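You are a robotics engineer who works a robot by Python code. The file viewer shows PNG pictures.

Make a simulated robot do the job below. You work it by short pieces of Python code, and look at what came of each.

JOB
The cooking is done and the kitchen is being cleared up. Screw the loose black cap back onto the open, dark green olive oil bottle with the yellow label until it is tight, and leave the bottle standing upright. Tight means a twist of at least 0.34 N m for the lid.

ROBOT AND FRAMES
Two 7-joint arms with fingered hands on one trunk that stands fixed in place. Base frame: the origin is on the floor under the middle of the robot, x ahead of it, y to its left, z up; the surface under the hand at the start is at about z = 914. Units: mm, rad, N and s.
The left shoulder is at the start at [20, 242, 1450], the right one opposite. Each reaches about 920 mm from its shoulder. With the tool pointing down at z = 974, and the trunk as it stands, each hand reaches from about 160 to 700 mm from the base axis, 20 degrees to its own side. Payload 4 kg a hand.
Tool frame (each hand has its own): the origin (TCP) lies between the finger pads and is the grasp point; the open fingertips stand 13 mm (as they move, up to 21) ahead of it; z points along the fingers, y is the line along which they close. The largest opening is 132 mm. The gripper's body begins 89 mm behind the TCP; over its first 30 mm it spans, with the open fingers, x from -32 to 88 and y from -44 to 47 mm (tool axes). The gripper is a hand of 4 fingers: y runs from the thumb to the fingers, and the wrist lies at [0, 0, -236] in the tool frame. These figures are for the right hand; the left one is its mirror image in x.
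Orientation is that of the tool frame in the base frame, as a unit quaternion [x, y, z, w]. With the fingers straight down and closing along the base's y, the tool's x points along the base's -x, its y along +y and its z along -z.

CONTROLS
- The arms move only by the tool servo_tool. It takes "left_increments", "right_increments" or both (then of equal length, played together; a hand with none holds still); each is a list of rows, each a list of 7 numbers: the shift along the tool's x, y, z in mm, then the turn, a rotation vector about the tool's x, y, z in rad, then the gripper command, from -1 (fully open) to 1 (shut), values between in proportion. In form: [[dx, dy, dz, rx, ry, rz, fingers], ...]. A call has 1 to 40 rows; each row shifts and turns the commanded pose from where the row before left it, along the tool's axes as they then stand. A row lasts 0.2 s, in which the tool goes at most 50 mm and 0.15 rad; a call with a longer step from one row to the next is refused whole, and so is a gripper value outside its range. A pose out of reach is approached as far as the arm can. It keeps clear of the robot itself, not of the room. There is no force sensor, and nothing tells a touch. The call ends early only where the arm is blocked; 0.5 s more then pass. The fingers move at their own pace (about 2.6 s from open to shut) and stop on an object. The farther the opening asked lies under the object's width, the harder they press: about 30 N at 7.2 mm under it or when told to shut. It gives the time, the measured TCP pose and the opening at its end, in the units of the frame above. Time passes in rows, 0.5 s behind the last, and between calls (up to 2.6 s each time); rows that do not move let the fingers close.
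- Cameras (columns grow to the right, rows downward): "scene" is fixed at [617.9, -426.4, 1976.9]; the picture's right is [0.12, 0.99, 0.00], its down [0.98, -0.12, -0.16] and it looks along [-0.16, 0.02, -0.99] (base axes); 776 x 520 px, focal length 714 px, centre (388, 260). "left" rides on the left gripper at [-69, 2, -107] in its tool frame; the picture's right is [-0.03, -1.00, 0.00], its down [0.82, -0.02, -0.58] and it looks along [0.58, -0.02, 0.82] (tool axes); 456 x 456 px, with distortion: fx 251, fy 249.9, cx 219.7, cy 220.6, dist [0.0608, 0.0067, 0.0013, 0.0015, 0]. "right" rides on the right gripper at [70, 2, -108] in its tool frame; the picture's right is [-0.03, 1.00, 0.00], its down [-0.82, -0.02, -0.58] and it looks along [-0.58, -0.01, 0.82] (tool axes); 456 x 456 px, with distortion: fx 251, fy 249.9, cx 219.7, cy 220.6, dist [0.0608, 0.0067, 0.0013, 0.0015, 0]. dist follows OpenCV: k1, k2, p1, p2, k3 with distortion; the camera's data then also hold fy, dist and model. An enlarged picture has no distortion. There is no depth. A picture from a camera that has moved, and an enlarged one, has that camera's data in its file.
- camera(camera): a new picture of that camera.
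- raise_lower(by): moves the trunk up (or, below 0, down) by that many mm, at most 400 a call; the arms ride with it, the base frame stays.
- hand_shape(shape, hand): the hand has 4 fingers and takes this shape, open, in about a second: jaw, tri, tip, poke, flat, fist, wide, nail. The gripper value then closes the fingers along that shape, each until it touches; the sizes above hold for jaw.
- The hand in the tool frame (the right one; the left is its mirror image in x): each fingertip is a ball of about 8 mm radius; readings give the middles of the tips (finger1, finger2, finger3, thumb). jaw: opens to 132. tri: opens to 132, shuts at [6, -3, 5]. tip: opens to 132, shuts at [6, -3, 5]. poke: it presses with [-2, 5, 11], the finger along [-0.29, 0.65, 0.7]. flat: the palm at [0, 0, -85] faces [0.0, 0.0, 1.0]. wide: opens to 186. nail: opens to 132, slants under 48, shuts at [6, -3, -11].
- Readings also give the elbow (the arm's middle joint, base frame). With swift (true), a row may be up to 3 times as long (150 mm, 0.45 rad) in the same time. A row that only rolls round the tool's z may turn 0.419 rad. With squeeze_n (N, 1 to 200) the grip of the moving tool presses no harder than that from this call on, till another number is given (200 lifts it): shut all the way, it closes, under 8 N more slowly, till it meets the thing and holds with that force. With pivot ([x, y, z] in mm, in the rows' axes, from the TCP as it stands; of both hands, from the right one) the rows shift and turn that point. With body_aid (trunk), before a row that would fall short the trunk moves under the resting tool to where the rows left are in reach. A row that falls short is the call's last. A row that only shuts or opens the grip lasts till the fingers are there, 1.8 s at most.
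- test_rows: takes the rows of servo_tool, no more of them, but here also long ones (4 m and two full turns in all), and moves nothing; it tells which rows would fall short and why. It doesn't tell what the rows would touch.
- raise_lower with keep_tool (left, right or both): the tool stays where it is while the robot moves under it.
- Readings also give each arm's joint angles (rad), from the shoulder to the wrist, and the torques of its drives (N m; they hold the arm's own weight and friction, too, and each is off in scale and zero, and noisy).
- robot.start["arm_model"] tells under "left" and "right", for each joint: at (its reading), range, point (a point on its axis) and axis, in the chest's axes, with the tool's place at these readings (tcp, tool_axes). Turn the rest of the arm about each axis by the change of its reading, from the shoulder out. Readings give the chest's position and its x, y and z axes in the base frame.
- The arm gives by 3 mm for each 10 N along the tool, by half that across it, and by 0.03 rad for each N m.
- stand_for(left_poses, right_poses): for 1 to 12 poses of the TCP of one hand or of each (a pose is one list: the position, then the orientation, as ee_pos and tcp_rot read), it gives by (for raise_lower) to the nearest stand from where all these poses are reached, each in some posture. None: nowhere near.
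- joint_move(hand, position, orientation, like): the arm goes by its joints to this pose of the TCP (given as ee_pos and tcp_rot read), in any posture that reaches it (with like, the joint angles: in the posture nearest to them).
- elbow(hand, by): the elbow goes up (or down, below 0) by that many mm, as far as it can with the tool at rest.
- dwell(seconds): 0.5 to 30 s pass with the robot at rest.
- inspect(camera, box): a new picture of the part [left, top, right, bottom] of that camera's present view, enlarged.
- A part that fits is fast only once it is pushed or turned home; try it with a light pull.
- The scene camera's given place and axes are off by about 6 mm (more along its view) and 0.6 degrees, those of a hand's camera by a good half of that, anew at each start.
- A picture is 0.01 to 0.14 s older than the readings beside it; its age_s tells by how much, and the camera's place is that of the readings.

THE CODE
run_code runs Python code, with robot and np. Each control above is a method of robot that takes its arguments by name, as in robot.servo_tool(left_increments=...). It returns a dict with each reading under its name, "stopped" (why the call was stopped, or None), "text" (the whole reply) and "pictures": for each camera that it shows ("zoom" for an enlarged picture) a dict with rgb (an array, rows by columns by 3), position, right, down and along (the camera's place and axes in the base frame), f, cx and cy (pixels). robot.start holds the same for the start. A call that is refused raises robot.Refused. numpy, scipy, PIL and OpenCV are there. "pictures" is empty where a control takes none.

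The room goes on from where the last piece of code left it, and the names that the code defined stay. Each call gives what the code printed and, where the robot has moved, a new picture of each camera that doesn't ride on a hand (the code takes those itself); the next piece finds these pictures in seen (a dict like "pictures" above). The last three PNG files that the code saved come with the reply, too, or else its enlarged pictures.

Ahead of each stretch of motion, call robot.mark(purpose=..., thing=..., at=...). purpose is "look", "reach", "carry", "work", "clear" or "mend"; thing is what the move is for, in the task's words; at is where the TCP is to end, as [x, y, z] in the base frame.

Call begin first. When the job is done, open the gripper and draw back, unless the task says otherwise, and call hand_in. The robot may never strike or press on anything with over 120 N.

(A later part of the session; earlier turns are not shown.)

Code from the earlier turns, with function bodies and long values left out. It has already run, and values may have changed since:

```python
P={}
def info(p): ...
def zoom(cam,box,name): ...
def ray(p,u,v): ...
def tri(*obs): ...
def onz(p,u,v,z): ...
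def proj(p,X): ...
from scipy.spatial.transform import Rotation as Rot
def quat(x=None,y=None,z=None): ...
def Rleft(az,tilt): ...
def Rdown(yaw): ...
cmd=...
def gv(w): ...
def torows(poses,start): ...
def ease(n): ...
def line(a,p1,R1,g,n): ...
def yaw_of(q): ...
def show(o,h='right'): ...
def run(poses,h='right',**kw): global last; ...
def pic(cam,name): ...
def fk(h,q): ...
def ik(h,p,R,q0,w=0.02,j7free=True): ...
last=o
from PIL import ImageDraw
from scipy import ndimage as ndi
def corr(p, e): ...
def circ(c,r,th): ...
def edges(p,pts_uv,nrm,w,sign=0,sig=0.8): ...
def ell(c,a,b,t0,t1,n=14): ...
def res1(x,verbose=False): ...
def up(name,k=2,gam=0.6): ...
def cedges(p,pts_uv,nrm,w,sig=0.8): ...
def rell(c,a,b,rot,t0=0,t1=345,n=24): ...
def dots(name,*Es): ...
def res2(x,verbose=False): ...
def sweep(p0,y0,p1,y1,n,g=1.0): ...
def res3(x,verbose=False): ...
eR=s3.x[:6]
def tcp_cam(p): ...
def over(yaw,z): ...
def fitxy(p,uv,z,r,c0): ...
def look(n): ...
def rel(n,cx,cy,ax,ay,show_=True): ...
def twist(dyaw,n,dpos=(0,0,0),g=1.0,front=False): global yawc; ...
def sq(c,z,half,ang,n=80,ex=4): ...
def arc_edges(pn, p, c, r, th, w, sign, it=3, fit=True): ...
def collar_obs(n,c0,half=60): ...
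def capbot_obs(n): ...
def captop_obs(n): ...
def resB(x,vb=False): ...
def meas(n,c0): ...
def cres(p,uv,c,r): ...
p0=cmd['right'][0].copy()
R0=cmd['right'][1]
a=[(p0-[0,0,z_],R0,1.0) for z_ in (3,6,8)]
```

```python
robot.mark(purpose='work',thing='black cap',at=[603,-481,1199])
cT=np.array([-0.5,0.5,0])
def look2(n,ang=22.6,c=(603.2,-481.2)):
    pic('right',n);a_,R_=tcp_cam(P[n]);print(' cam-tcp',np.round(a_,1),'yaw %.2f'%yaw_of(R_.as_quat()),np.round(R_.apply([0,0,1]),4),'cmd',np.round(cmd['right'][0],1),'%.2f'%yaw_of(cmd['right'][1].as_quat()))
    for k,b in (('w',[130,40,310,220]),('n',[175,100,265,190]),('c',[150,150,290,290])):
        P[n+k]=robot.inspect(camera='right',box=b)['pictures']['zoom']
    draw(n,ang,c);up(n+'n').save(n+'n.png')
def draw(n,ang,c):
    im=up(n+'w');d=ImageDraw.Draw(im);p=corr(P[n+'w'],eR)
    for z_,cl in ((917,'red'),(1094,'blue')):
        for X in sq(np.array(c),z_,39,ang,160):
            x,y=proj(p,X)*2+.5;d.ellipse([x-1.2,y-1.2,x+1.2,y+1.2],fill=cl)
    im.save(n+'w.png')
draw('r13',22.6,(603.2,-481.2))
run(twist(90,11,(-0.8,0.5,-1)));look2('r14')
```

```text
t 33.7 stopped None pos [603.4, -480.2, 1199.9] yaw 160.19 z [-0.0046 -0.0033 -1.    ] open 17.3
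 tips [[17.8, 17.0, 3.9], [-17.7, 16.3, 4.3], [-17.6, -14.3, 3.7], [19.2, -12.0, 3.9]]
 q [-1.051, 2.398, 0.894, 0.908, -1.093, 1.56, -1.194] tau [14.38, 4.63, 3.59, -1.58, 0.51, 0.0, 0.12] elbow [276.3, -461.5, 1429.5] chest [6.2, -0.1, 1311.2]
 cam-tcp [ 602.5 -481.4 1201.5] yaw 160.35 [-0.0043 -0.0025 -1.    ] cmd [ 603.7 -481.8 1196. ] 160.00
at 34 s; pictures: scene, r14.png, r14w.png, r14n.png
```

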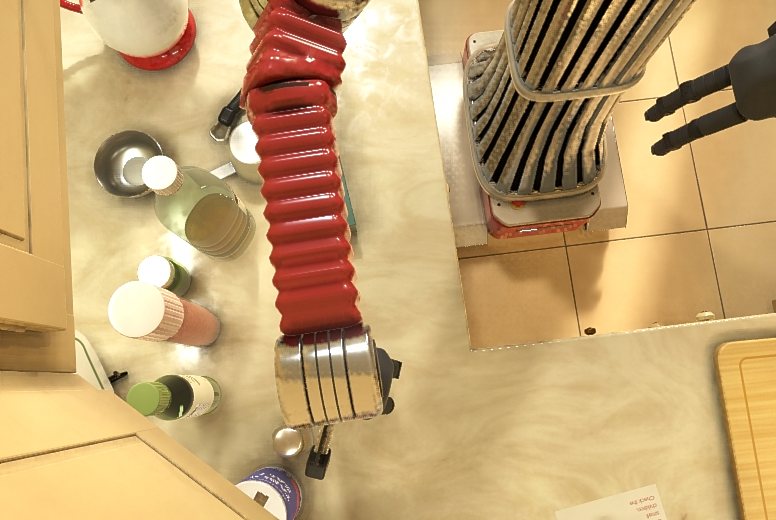

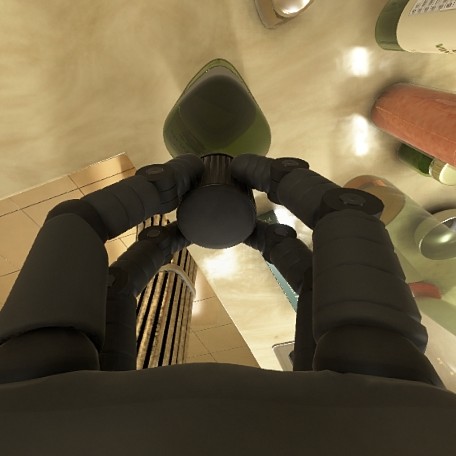

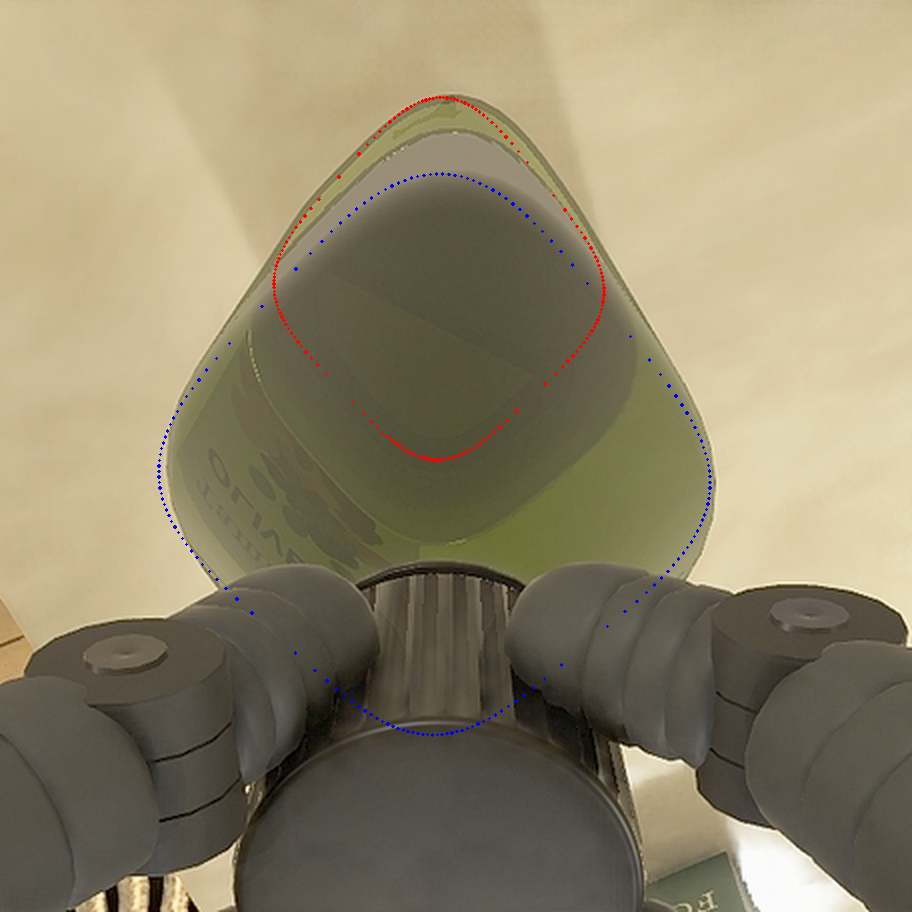

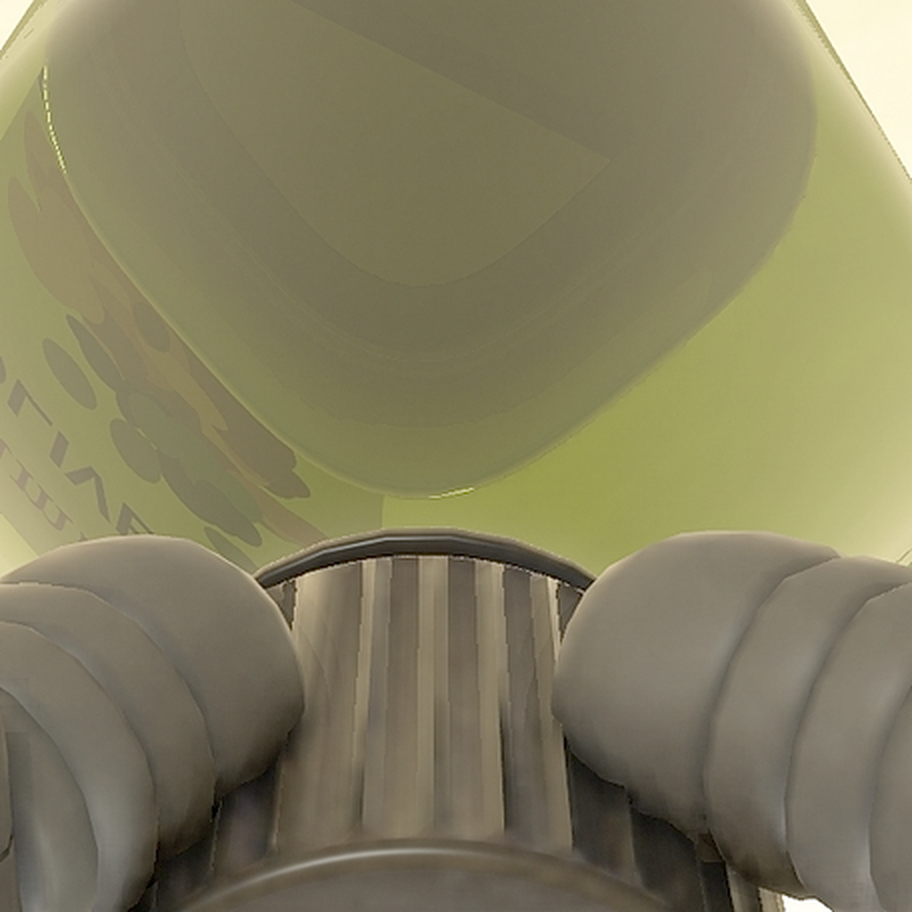

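```python
run(twist(150,18,(0,-0.3,-3)));look2('r15',19.5)
```

```text
t 37.8 stopped None pos [601.4, -483.7, 1199.2] yaw 10.10 z [ 0.0053  0.0085 -0.9999] open 17.3
 tips [[17.8, 17.0, 3.9], [-17.7, 16.3, 4.3], [-17.6, -14.3, 3.7], [19.2, -12.0, 3.9]]
 q [-0.941, 2.468, 0.581, 0.922, -0.845, 1.449, 1.358] tau [12.99, 4.94, 2.23, -2.92, -0.18, -0.28, 0.11] elbow [276.3, -445.9, 1454.1] chest [4.5, 0.2, 1308.3]
 cam-tcp [ 599.6 -482.1 1200. ] yaw 10.10 [ 0.0067  0.0088 -0.9999] cmd [ 602.7 -483.  1193. ] 10.00
at 38 s; pictures: scene, r15.png, r15w.png, r15n.png
```

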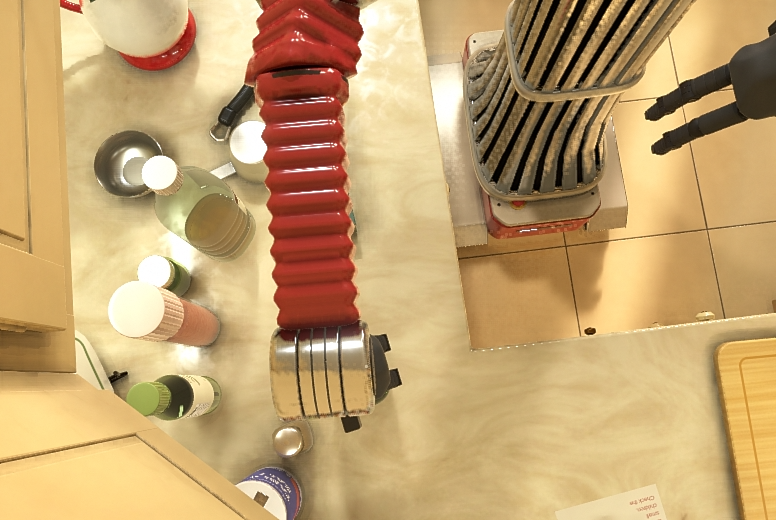

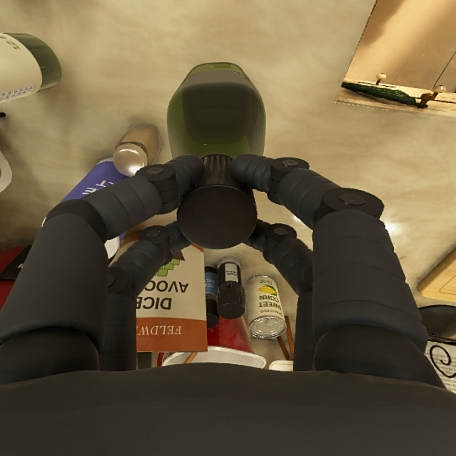

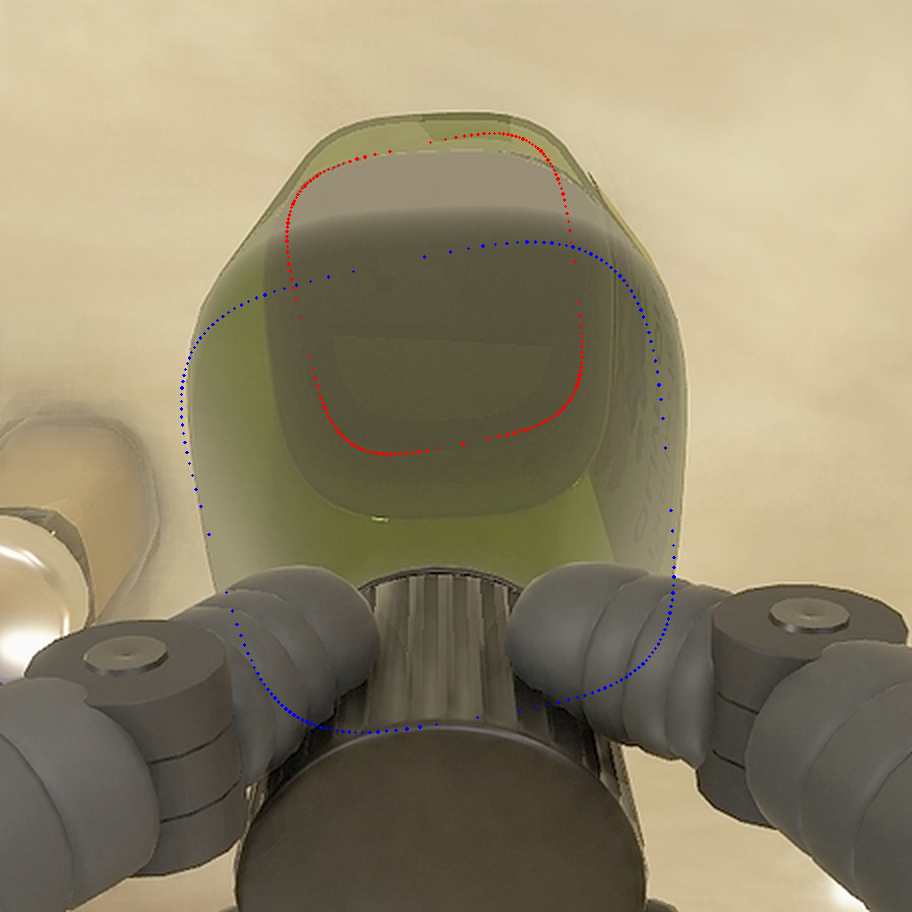

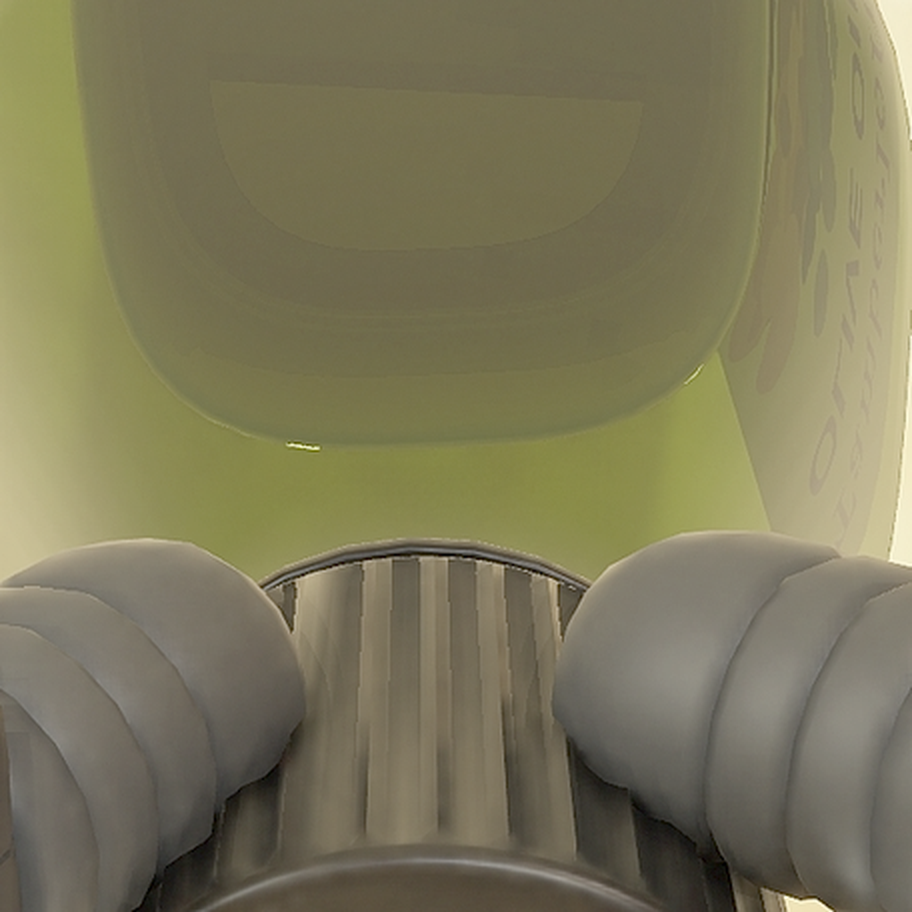

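```python
o=last;show(o,'left')
cmd['left']=[np.array(o['left_ee_pos'],float),Rot.from_quat(o['left_tcp_rot']),-1.0]
def leftpath(B,azd,tilt,zg,n=14,back=95):
    Rg=Rleft(np.radians(azd),np.radians(tilt));G=np.r_[B,zg];pre=G-Rg.apply([0,0,back])
    a=line(cmd['left'],pre,Rg,-1,n);b=line(a[-1],G,Rg,-1,4);return a,b
chest=np.array(o['chest position'])
for B in ([590,-385],[600,-360],[560,-370],[620,-330],[640,-300],[640,-260]):
    res=[]
    for azd,tilt,zg in ((-60,15,1050),(-50,15,1050),(-60,30,1050),(-50,30,1050),(-45,20,1060)):
        a,b=leftpath(B,azd,tilt,zg)
        t=robot.test_rows(left_increments=torows(a+b,cmd['left']))['text'].split('\n')[0]
        q=np.array(o['left_joint angles'])
        for p_,R_,g in (a+b)[::2]+[b[-1]]: q,err=ik('left',p_-chest,R_,q,j7free=False)
        print(B,azd,tilt,zg,t[:150],np.round(q,2),round(err,1))
```

```text
t 37.8 stopped None pos [393.9, -59.7, 1280.6] yaw -0.00 z [ 0.  0. -1.] open 132.2
 tips [[-17.7, 74.7, 4.7], [18.2, 74.1, 5.8], [17.5, -74.1, 5.4], [-17.5, -74.3, 6.0]]
 q [2.019, 0.133, -1.471, 1.588, -1.136, 1.709, -0.063] tau [17.52, 2.02, 7.17, -2.62, -0.08, -0.07, -0.05] elbow [346.7, 259.8, 1460.7] chest [4.5, 0.2, 1308.3]
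[590, -385] -60 15 1050 left hand would fall short: row 18 (row 18: the arm would meet the robot's body; short by 8.0 mm and 0.0 rad; the last pose is in reach with the trunk [ 1.15 -0.35 -1.55  0.76 -2.73  0.13 -0.79] 0.0
[590, -385] -50 15 1050 left hand would fall short: row 12, 13, 14 (row 12: joint 5 at its end (1 is at the shoulder); short by 16.0 mm and 0.07 rad; the last pose is in reac [ 0.93 -0.4  -1.14  0.82 -2.86  0.34 -1.13] 13.5
[590, -385] -60 30 1050 left hand would fall short: row 17, 18 (row 17: the arm would meet the robot's body; short by 4.0 mm and 0.0 rad; the last pose is in reach with the t [ 1.27 -0.4  -1.57  0.72 -2.04  0.4  -1.34] 3.6
[590, -385] -50 30 1050 left hand would fall short: row 17, 18 (row 17: the arm would meet the robot's body; short by 13.0 mm and 0.0 rad; no clear posture reaches the last p [ 1.25 -0.4  -1.57  0.81 -2.52  0.52 -0.81] 7.8
[590, -385] -45 20 1060 left hand would fall short: row 14, 17 (row 14: joint 5 at its end (1 is at the shoulder); short by 12.0 mm and 0.052 rad; no clear posture reaches th [ 1.3  -0.4  -1.74  0.87 -2.86  0.5  -0.27] 9.4
[600, -360] -60 15 1050 every row is in reach [ 1.16 -0.27 -1.57  0.84 -2.77  0.13 -0.73] 0.0
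[600, -360] -50 15 1050 left hand would fall short: row 12, 13, 14 (row 12: joint 5 at its end (1 is at the shoulder); short by 12.0 mm and 0.07 rad; the last pose is in reac [ 0.8  -0.4  -0.91  0.9  -2.86  0.38 -1.42] 7.0
[600, -360] -60 30 1050 every row is in reach [ 1.42 -0.36 -1.86  0.78 -1.83  0.27 -1.21] 0.0
[600, -360] -50 30 1050 left hand would fall short: row 18 (row 18: the arm would meet the robot's body; short by 8.0 mm and 0.0 rad; the last pose is in reach with the trunk [ 1.45 -0.39 -1.92  0.85 -2.36  0.4  -0.51] 0.0
[600, -360] -45 20 1060 left hand would fall short: row 13, 14 (row 13: joint 5 at its end (1 is at the shoulder); short by 5.0 mm and 0.017 rad; the last pose is in reach wi [ 1.48 -0.4  -2.04  0.92 -2.86  0.48  0.13] 6.5
[560, -370] -60 15 1050 every row is in reach [ 0.99 -0.25 -1.35  1.01 -2.79  0.3  -0.99] 0.0
[560, -370] -50 15 1050 left hand would fall short: row 12, 13, 14 (row 12: joint 5 at its end (1 is at the shoulder); short by 18.0 mm and 0.087 rad; the last pose is in rea [ 0.69 -0.4  -0.88  1.04 -2.86  0.45 -1.52] 16.7
[560, -370] -60 30 1050 every row is in reach [ 1.46 -0.33 -1.91  0.97 -2.26  0.32 -0.69] 0.0
[560, -370] -50 30 1050 every row is in reach [ 1.47 -0.37 -1.92  1.   -2.53  0.51 -0.31] 0.0
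[560, -370] -45 20 1060 left hand would fall short: row 13, 14, 18 (row 13: joint 5 at its end (1 is at the shoulder); short by 3.0 mm and 0.017 rad; the last pose is in reac [ 1.51 -0.4  -2.03  1.06 -2.86  0.61  0.16] 8.9
[620, -330] -60 15 1050 every row is in reach [ 1.21 -0.21 -1.63  0.87 -2.79  0.09 -0.62] 0.0
[620, -330] -50 15 1050 left hand would fall short: row 12, 13, 14 (row 12: joint 5 at its end (1 is at the shoulder); short by 11.0 mm and 0.052 rad; another posture of the  [ 0.73 -0.4  -0.75  0.96 -2.84  0.43 -1.63] 0.0
[620, -330] -60 30 1050 every row is in reach [ 1.4  -0.28 -1.81  0.82 -1.76  0.28 -1.34] 0.0
[620, -330] -50 30 1050 every row is in reach [ 1.45 -0.31 -1.9   0.9  -2.35  0.38 -0.56] 0.0
[620, -330] -45 20 1060 left hand would fall short: row 13, 14 (row 13: joint 5 at its end (1 is at the shoulder); short by 7.0 mm and 0.035 rad; another posture of the arm r [ 1.3  -0.26 -1.69  0.97 -2.86  0.49 -0.34] 7.6
[640, -300] -60 15 1050 every row is in reach [ 1.25 -0.15 -1.68  0.89 -2.81  0.03 -0.55] 0.0
[640, -300] -50 15 1050 left hand would fall short: row 12, 13, 14 (row 12: joint 5 at its end (1 is at the shoulder); short by 8.0 mm and 0.035 rad; another posture of the a [ 0.82 -0.27 -0.91  0.98 -2.74  0.39 -1.48] 0.0
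[640, -300] -60 30 1050 every row is in reach [ 1.38 -0.2  -1.73  0.84 -1.69  0.31 -1.52] 0.0
[640, -300] -50 30 1050 every row is in reach [ 1.46 -0.23 -1.89  0.93 -2.31  0.35 -0.63] 0.0
[640, -300] -45 20 1060 left hand would fall short: row 13, 14 (row 13: joint 5 at its end (1 is at the shoulder); short by 7.0 mm and 0.035 rad; another posture of the arm r [ 1.06 -0.2  -1.28  1.02 -2.86  0.51 -0.85] 4.0
[640, -260] -60 15 1050 every row is in reach [ 1.24 -0.02 -1.65  1.04 -2.82  0.06 -0.56] 0.0
[640, -260] -50 15 1050 every row is in reach [ 0.92 -0.08 -1.16  1.14 -2.81  0.38 -1.09] 0.0
[640, -260] -60 30 1050 every row is in reach [ 1.44 -0.08 -1.83  1.01 -1.76  0.25 -1.34] 0.0
[640, -260] -50 30 1050 every row is in reach [ 1.45 -0.1  -1.84  1.1  -2.42  0.39 -0.58] 0.0
[640, -260] -45 20 1060 left hand would fall short: row 13, 14 (row 13: joint 5 at its end (1 is at the shoulder); short by 6.0 mm and 0.035 rad; another posture of the arm r [ 0.88 -0.14 -1.03  1.18 -2.86  0.6  -1.15] 1.7
at 38 s; pictures: scene
```

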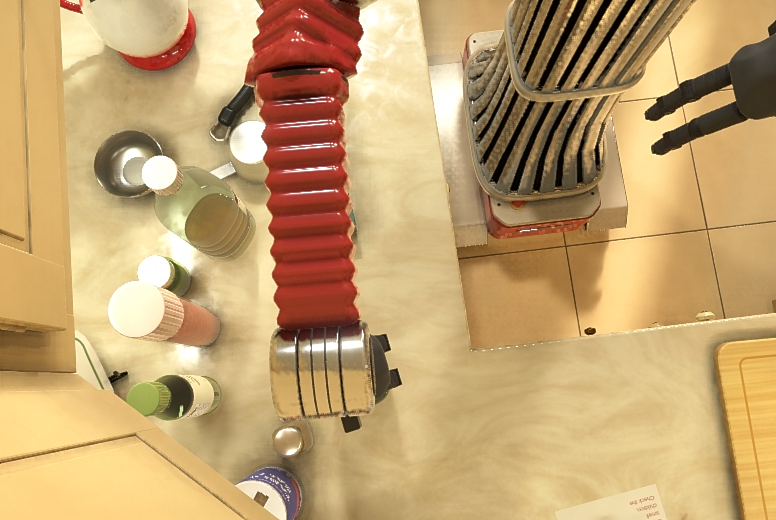

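```python
print('counter corner',onz(corr(P['r15'],eR),335,101,914),onz(corr(P['r4'],eR),295,119,914))
robot.mark(purpose='carry',thing='olive oil bottle',at=[601,-482,1208])
p0=cmd['right'][0].copy();R0=cmd['right'][1]
a=[(p0+[0,0,z_],R0,1.0) for z_ in (4,8,11,14,16)]
run(a);look2('r16',8,(600,-482))
```

```text
counter corner [ 579.0392468  -314.41597401  914.        ] [ 578.3017137  -314.87702861  914.        ]
t 39.3 stopped None pos [603.4, -482.5, 1207.8] yaw 10.21 z [ 0.0016  0.0042 -1.    ] open 17.3
 tips [[17.8, 17.0, 3.9], [-17.7, 16.3, 4.3], [-17.6, -14.3, 3.7], [19.2, -12.0, 3.9]]
 q [-0.932, 2.482, 0.578, 0.901, -0.84, 1.473, 1.351] tau [22.69, 6.01, 5.44, -5.63, 0.0, 0.08, 0.06] elbow [274.6, -446.1, 1458.4] chest [6.2, -1.3, 1308.1]
 cam-tcp [ 602.4 -482.4 1208.8] yaw 10.17 [ 0.0012  0.0062 -1.    ] cmd [ 602.7 -483.  1209. ] 10.00
at 39 s; pictures: scene, r16.png, r16w.png, r16n.png
```

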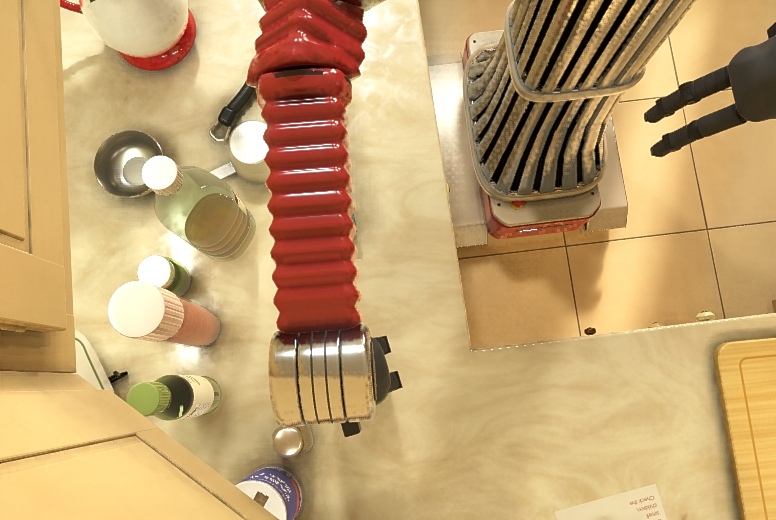

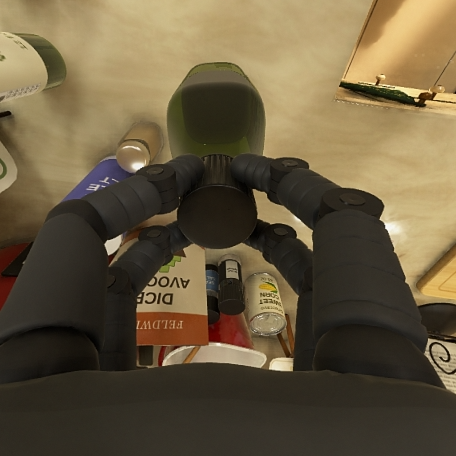

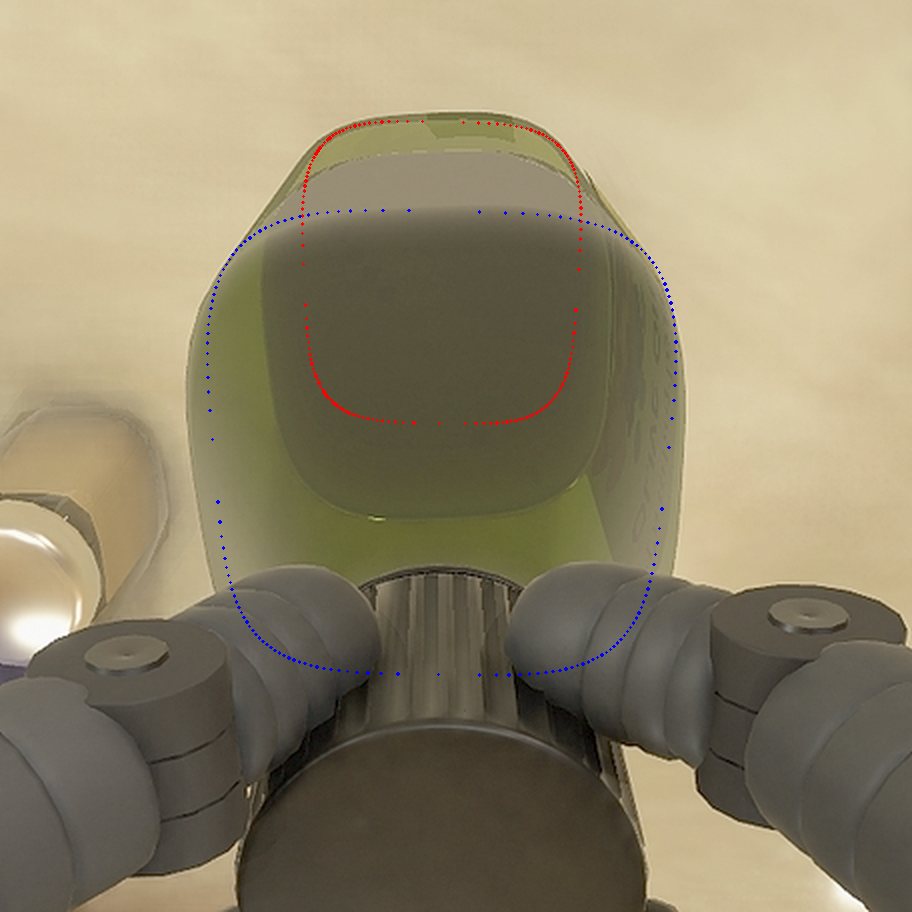

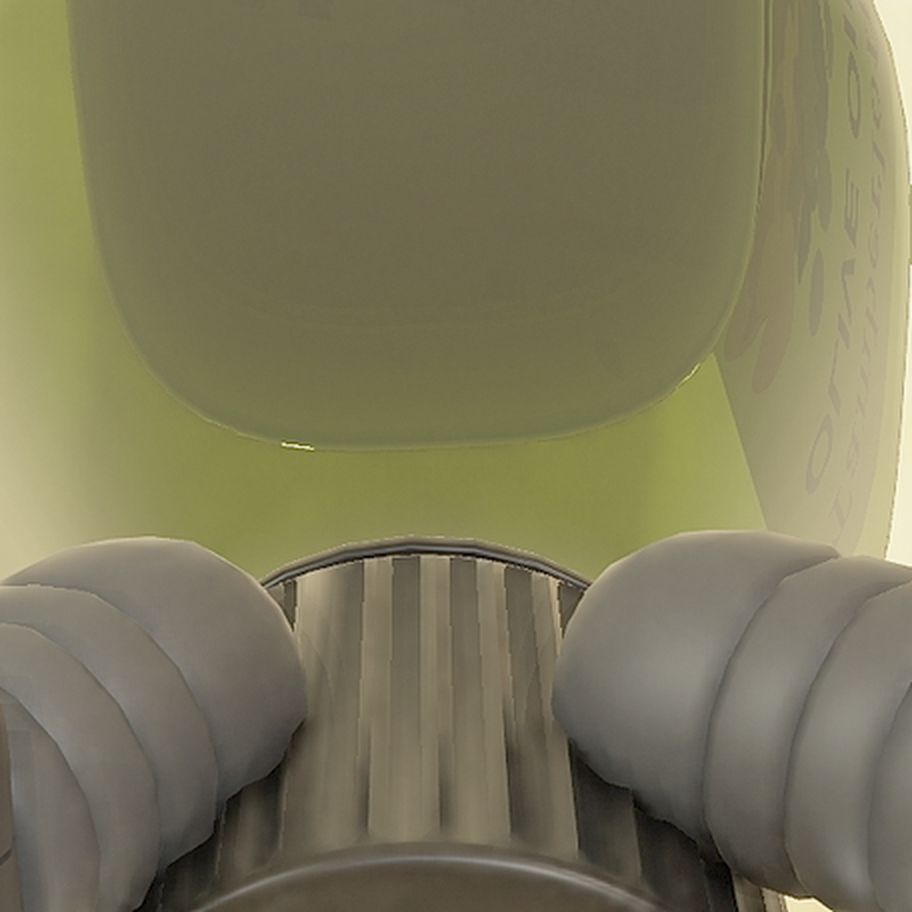

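```python
def run2(L,R,**kw):
    global last
    o=robot.servo_tool(left_increments=torows(L,cmd['left']),right_increments=torows(R,cmd['right']),**kw)
    cmd['left']=[np.array(L[-1][0],float),L[-1][1],L[-1][2]];cmd['right']=[np.array(R[-1][0],float),R[-1][1],R[-1][2]];last=o;show(o);show(o,'left')
    if o['stopped'] or 'short' in o['text']: print(o['text'])
    return o
B=np.array([605.,-355.]);AZ,TILT,ZG=-62,28,1045
La,Lb=leftpath(B,AZ,TILT,ZG,n=17,back=100)
p0=cmd['right'][0].copy()
Ra=line(cmd['right'],np.r_[B+[0.5,0],1209],Rdown(np.radians(30)),1.0,13)
Ra+=[(np.r_[B+[0.5,0],z_],Ra[-1][1],1.0) for z_ in (1206,1202.5,1199.5,1197.5)]
Rb=[Ra[-1]]*len(Lb)
t=robot.test_rows(left_increments=torows(La+Lb,cmd['left']),right_increments=torows(Ra+Rb,cmd['right']))['text'];print(t)
print(max(np.linalg.norm(r_[3:6]) for r_ in torows(La,cmd['left'])),La[-1][0])
if t.startswith('every'):
    robot.mark(purpose='carry',thing='olive oil bottle',at=[605,-355,1199])
    run2(La,Ra);yawc=30.;look2('r17',28,B);pic('left','l1')
```

```text
every row is in reach
left fingertips at the last pose, as now bent (base frame): [[677.0, -332.0, 1061.0], [669.0, -318.0, 1029.0], [538.0, -387.0, 1029.0], [546.0, -402.0, 1061.0]]
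right fingertips at the last pose, as now bent (base frame): [[580.0, -350.0, 1194.0], [611.0, -332.0, 1194.0], [626.0, -358.0, 1194.0], [593.0, -375.0, 1194.0]]
0.11611465768970276 [ 563.54812137 -277.04035483 1091.94715628]
t 44.0 stopped None pos [603.3, -354.8, 1199.9] yaw 30.49 z [-0.0025  0.0014 -1.    ] open 17.6
 tips [[17.8, 17.0, 3.9], [-17.7, 16.3, 4.3], [-17.6, -14.3, 3.7], [19.2, -12.1, 2.6]]
 q [-0.925, 2.545, 0.731, 1.161, -0.92, 1.415, 1.328] tau [20.79, 3.53, 6.11, -4.38, 0.03, 0.16, 0.0] elbow [284.0, -425.6, 1470.4] chest [5.8, -1.1, 1308.6]
t 44.0 stopped None pos [564.6, -277.2, 1091.6] yaw -62.19 z [ 0.4164 -0.7818 -0.464 ] open 132.2
 tips [[-17.7, 74.7, 4.7], [18.2, 74.1, 5.8], [17.5, -74.1, 5.4], [-17.5, -74.3, 6.0]]
 q [1.489, 0.014, -1.749, 1.382, -2.365, 0.405, -0.744] tau [20.36, -0.65, 8.04, 0.11, -0.29, -0.66, 0.01] elbow [375.9, 218.7, 1271.4] chest [5.8, -1.1, 1308.6]
 cam-tcp [ 602.9 -354.8 1199.7] yaw 30.52 [-0.0052  0.0023 -1.    ] cmd [ 605.5 -355.  1197.5] 30.00
at 44 s; pictures: scene, r17w.png, r17n.png, l1.png
```

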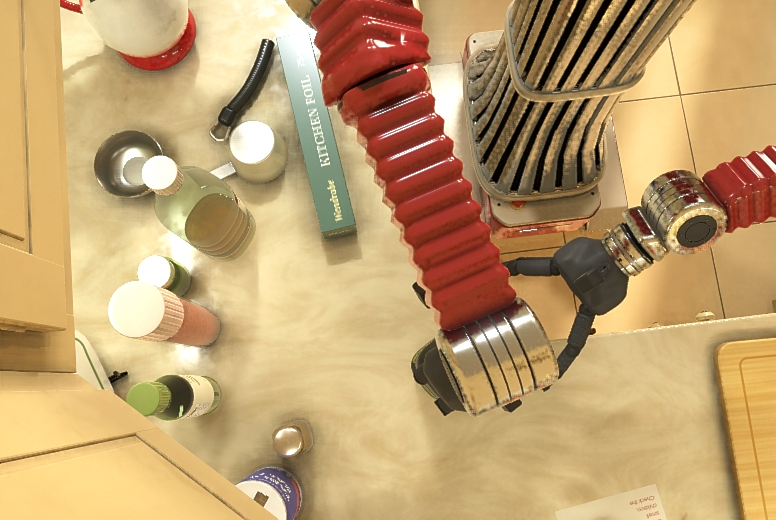

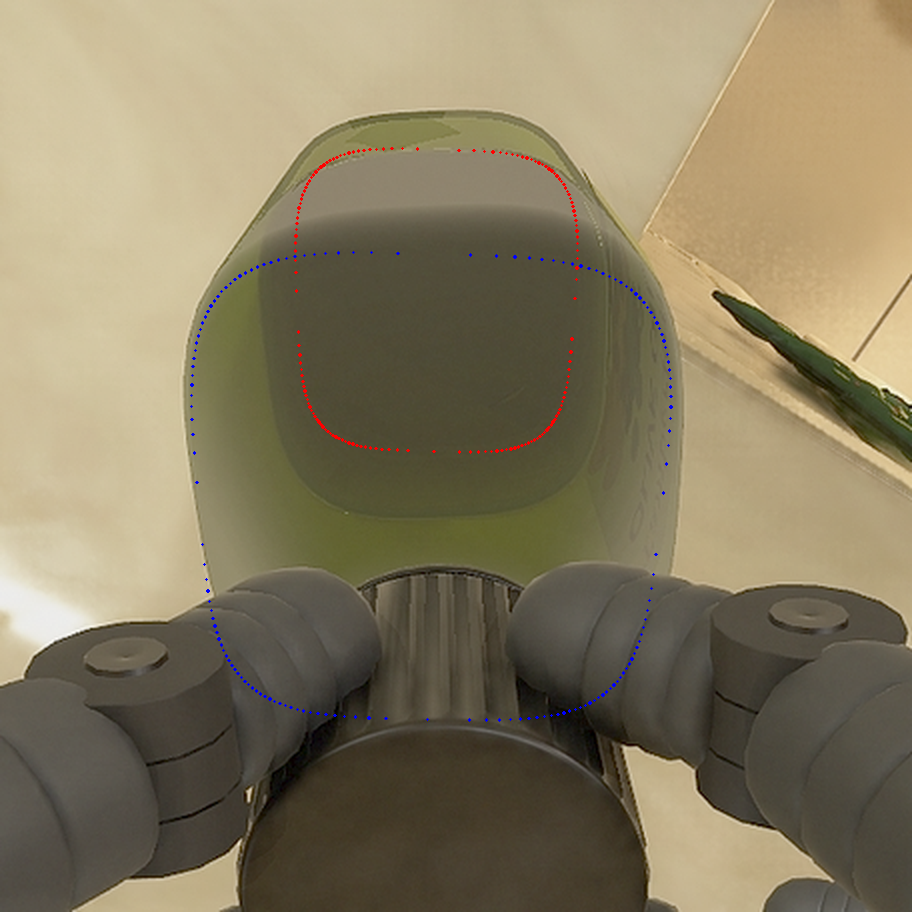

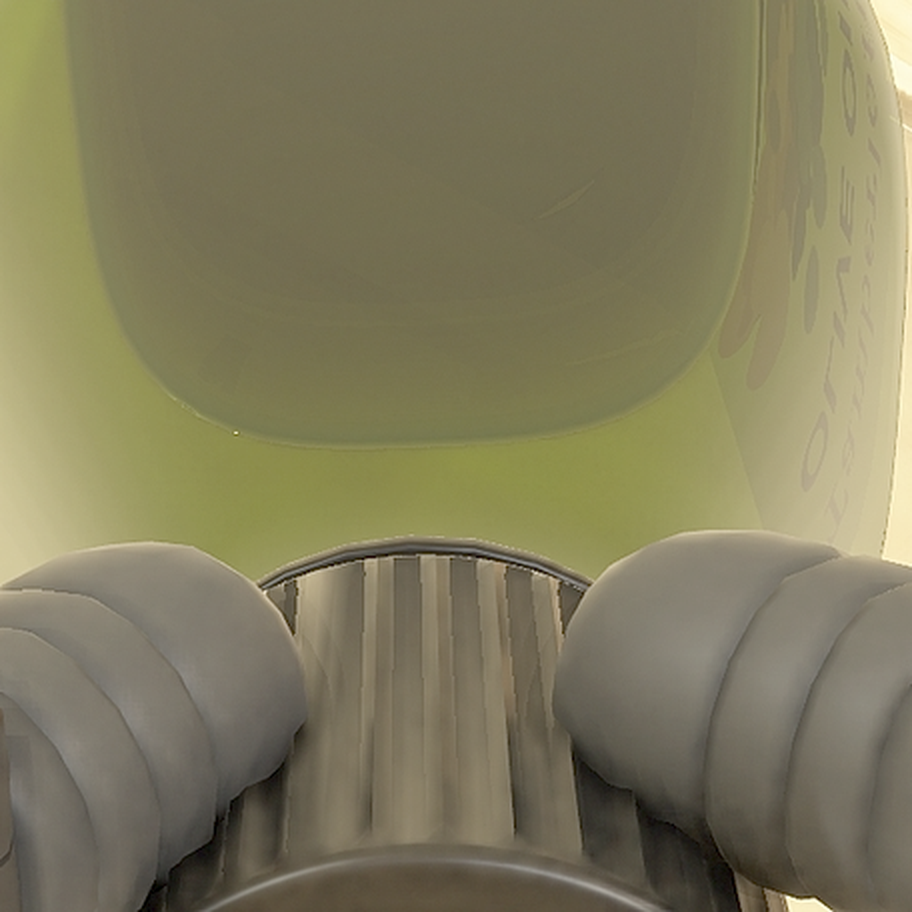

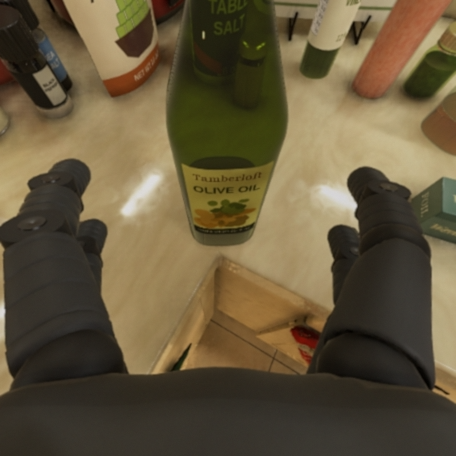

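```python
zoom('left',[125,50,335,260],'l1z')
def body(c,tilt,ang,half=41,ex=3,zs=(3,60,120,180)):
    return [sq(np.array(c)+np.array(tilt)*z_,914+z_,half,ang,120,ex) for z_ in zs]
p=P['l1z'];g=p['rgb'].astype(float)
rows=[]
for v in range(190,400,20):
    l_=ndi.gaussian_filter1d(g[v-1:v+2].mean((0,2)),1);d=np.gradient(l_)
    uL=60+np.argmin(d[60:150]);uR=270+np.argmax(d[270:380]);rows.append((v,uL,uR))
print(rows)
im=up('l1z',2,0.8);d=ImageDraw.Draw(im)
for ring in body([603.3,-354.8],[0,0],28):
    for X in ring:
        x,y=proj(p,X)*2+.5;d.ellipse([x-1.2,y-1.2,x+1.2,y+1.2],fill='red')
for v,a_,b_ in rows:
    for u in (a_,b_): d.ellipse([2*u-2,2*v-2,2*u+2,2*v+2],fill='cyan')
im.save('l1z.png')
for n,c,ang in (('r17',[603.3,-354.8],28),('r12',[603.2,-481.2],19.5)):
    im=up(n+'w');d=ImageDraw.Draw(im);p=corr(P[n+'w'],eR)
    for ring in body(c,[0,0],ang,zs=(3,180)):
        for X in ring:
            x,y=proj(p,X)*2+.5;d.ellipse([x-1.2,y-1.2,x+1.2,y+1.2],fill='red')
    im.save(n+'w.png')
```

```text
l1z (456, 456, 3) {'position': array([ 537.8, -222. , 1202.3]), 'right': array([-0.8785, -0.4772,  0.0212]), 'down': array([-0.4342,  0.7793, -0.4517]), 'along': array([ 0.1991, -0.4061, -0.8919]), 'f': 552.3, 'cx': 206.4, 'cy': 368.2, 'age_s': 0.074}
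[(190, np.int64(95), np.int64(347)), (210, np.int64(99), np.int64(340)), (230, np.int64(104), np.int64(334)), (250, np.int64(109), np.int64(327)), (270, np.int64(113), np.int64(321)), (290, np.int64(118), np.int64(314)), (310, np.int64(123), np.int64(308)), (330, np.int64(127), np.int64(301)), (350, np.int64(132), np.int64(295)), (370, np.int64(137), np.int64(288)), (390, np.int64(142), np.int64(282))]
at 44 s; pictures: l1z.png, r17w.png, r12w.png
```

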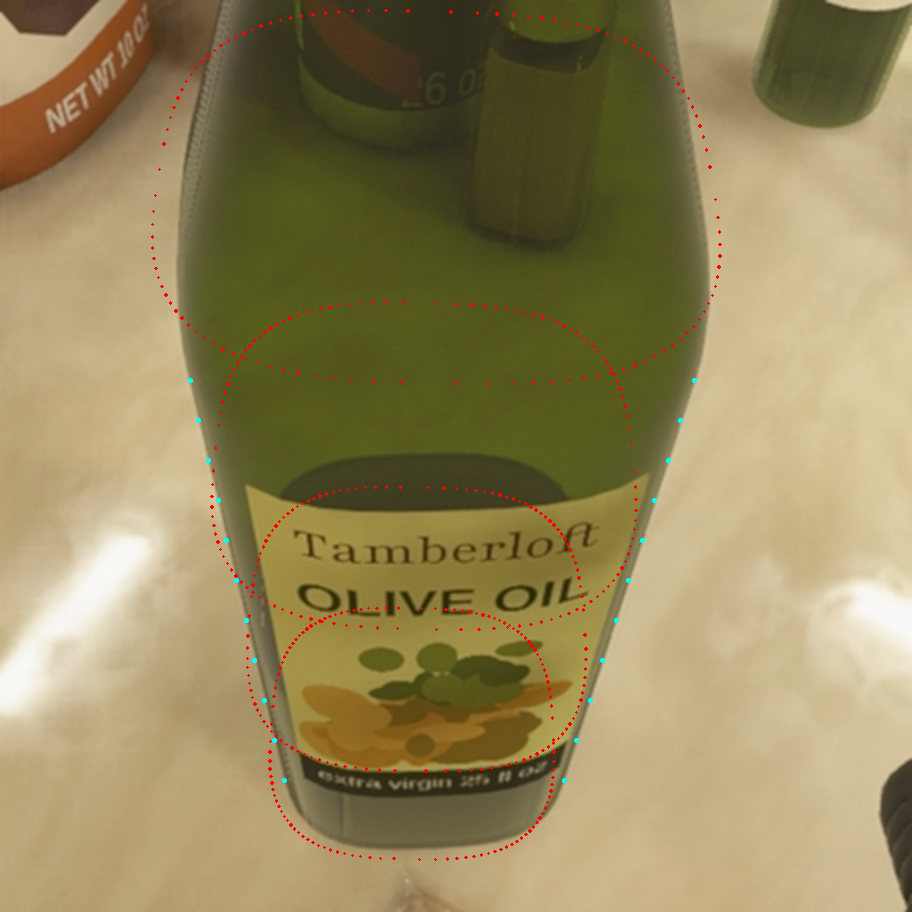

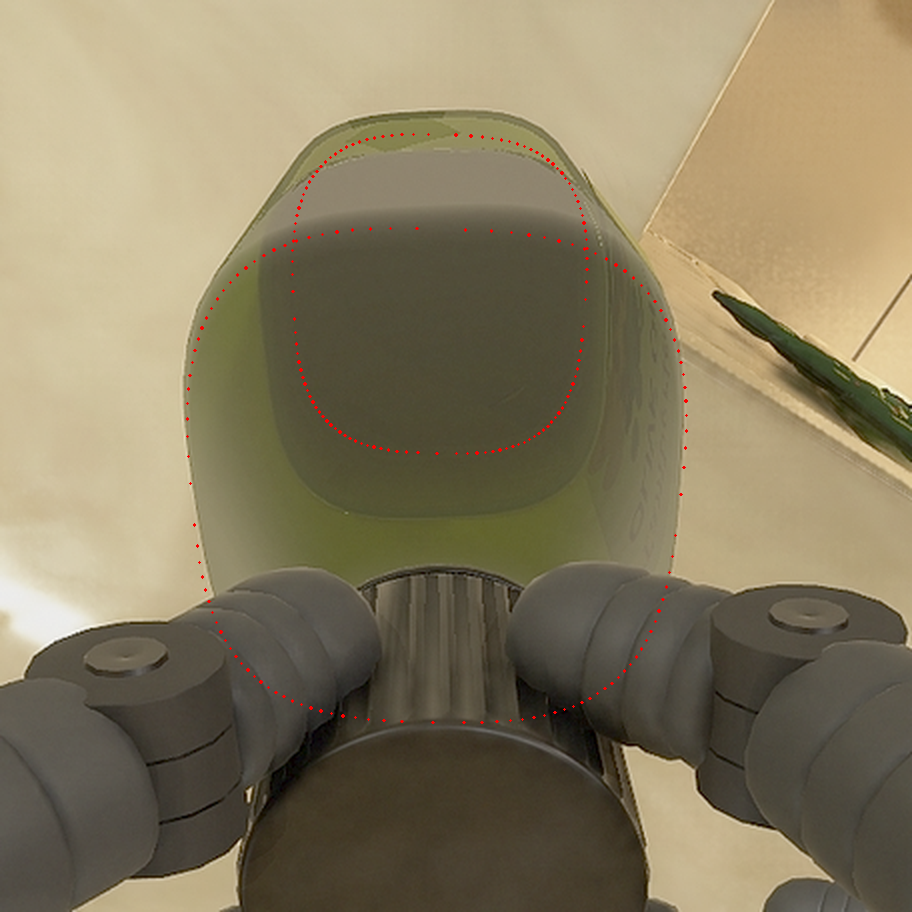

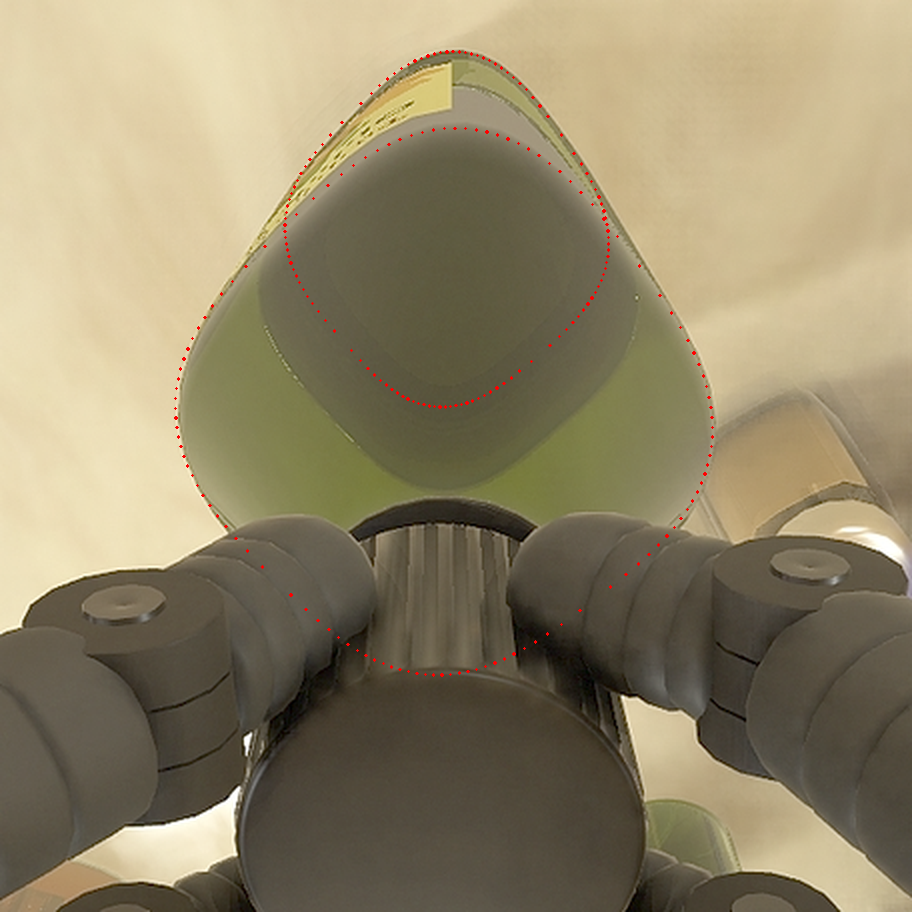

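```python
dn=np.array([-0.866*.017,-0.5*.017,-1]);dn/=np.linalg.norm(dn)
Q=Rot.from_rotvec(np.cross(dn,[0,0,-1.]));foot=np.array([599.,-357.3,914])
p0,R0=cmd['right'][0].copy(),cmd['right'][1]
p1=foot+Q.apply(p0-foot)+[0,0,-1.5];print(p1,(Q*R0).apply([0,0,1]))
Rg=Rleft(np.radians(AZ),np.radians(TILT));G=np.r_[foot[:2],ZG]-Rg.apply([0,0,3])-np.array([0.8,-0.2,0])
La=line(cmd['left'],G,Rg,gv(116),6);Ra=line(cmd['right'],p1,Q*R0,1.0,4);Ra+=[Ra[-1]]*2
La+=[(G,Rg,gv(116)),(G,Rg,1.0)];Ra+=[Ra[-1]]*2
t=robot.test_rows(left_increments=torows(La,cmd['left']),right_increments=torows(Ra,cmd['right']))['text'];print(t)
def draw(n,ang,c):
    im=up(n+'w');d=ImageDraw.Draw(im);p=corr(P[n+'w'],eR)
    for ring in body(c,[0,0],ang,zs=(3,180)):
        for X in ring:
            x,y=proj(p,X)*2+.5;d.ellipse([x-1.2,y-1.2,x+1.2,y+1.2],fill='red')
    im.save(n+'w.png')
if t.startswith('every'):
    robot.mark(purpose='reach',thing='olive oil bottle',at=[float(v) for v in G])
    run2(La,Ra);look2('r18',28,foot[:2]);pic('left','l2')
```

```text
[ 601.32626884 -357.4097755  1196.07426968] [ 0.01471916  0.00849836 -0.99985555]
every row is in reach
left fingertips at the last pose, as now bent (base frame): [[669.0, -332.0, 1062.0], [661.0, -317.0, 1030.0], [530.0, -387.0, 1030.0], [538.0, -402.0, 1062.0]]
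right fingertips at the last pose, as now bent (base frame): [[576.0, -352.0, 1192.0], [607.0, -334.0, 1193.0], [622.0, -360.0, 1193.0], [589.0, -377.0, 1193.0]]
t 49.3 stopped None pos [599.3, -356.8, 1200.1] yaw 30.38 z [ 0.0114  0.0114 -0.9999] open 17.4
 tips [[17.8, 17.0, 3.9], [-17.7, 17.3, 4.2], [-17.6, -14.3, 3.7], [19.2, -12.1, 2.6]]
 q [-0.915, 2.508, 0.759, 1.201, -0.949, 1.412, 1.349] tau [17.99, 3.44, 5.29, -4.4, -0.33, -0.15, -0.05] elbow [276.4, -437.8, 1465.8] chest [7.4, -0.8, 1306.9]
t 49.3 stopped None pos [596.9, -354.7, 1046.3] yaw -62.06 z [ 0.4139 -0.7792 -0.4707] open 73.6
 tips [[-17.9, 47.1, 5.0], [17.6, 46.8, 5.5], [17.9, -45.1, 5.2], [-18.8, -43.4, 5.4]]
 q [1.529, -0.346, -2.059, 0.848, -1.831, 0.12, -1.004] tau [22.46, -1.02, 7.75, -2.24, -0.16, -1.73, -0.06] elbow [350.3, 95.6, 1274.9] chest [7.4, -0.8, 1306.9]
 cam-tcp [ 598.3 -357.3 1199.3] yaw 30.46 [ 0.0106  0.0129 -0.9999] cmd [ 601.3 -357.4 1196.1] 30.00
at 49 s; pictures: scene, r18w.png, r18n.png, l2.png
```

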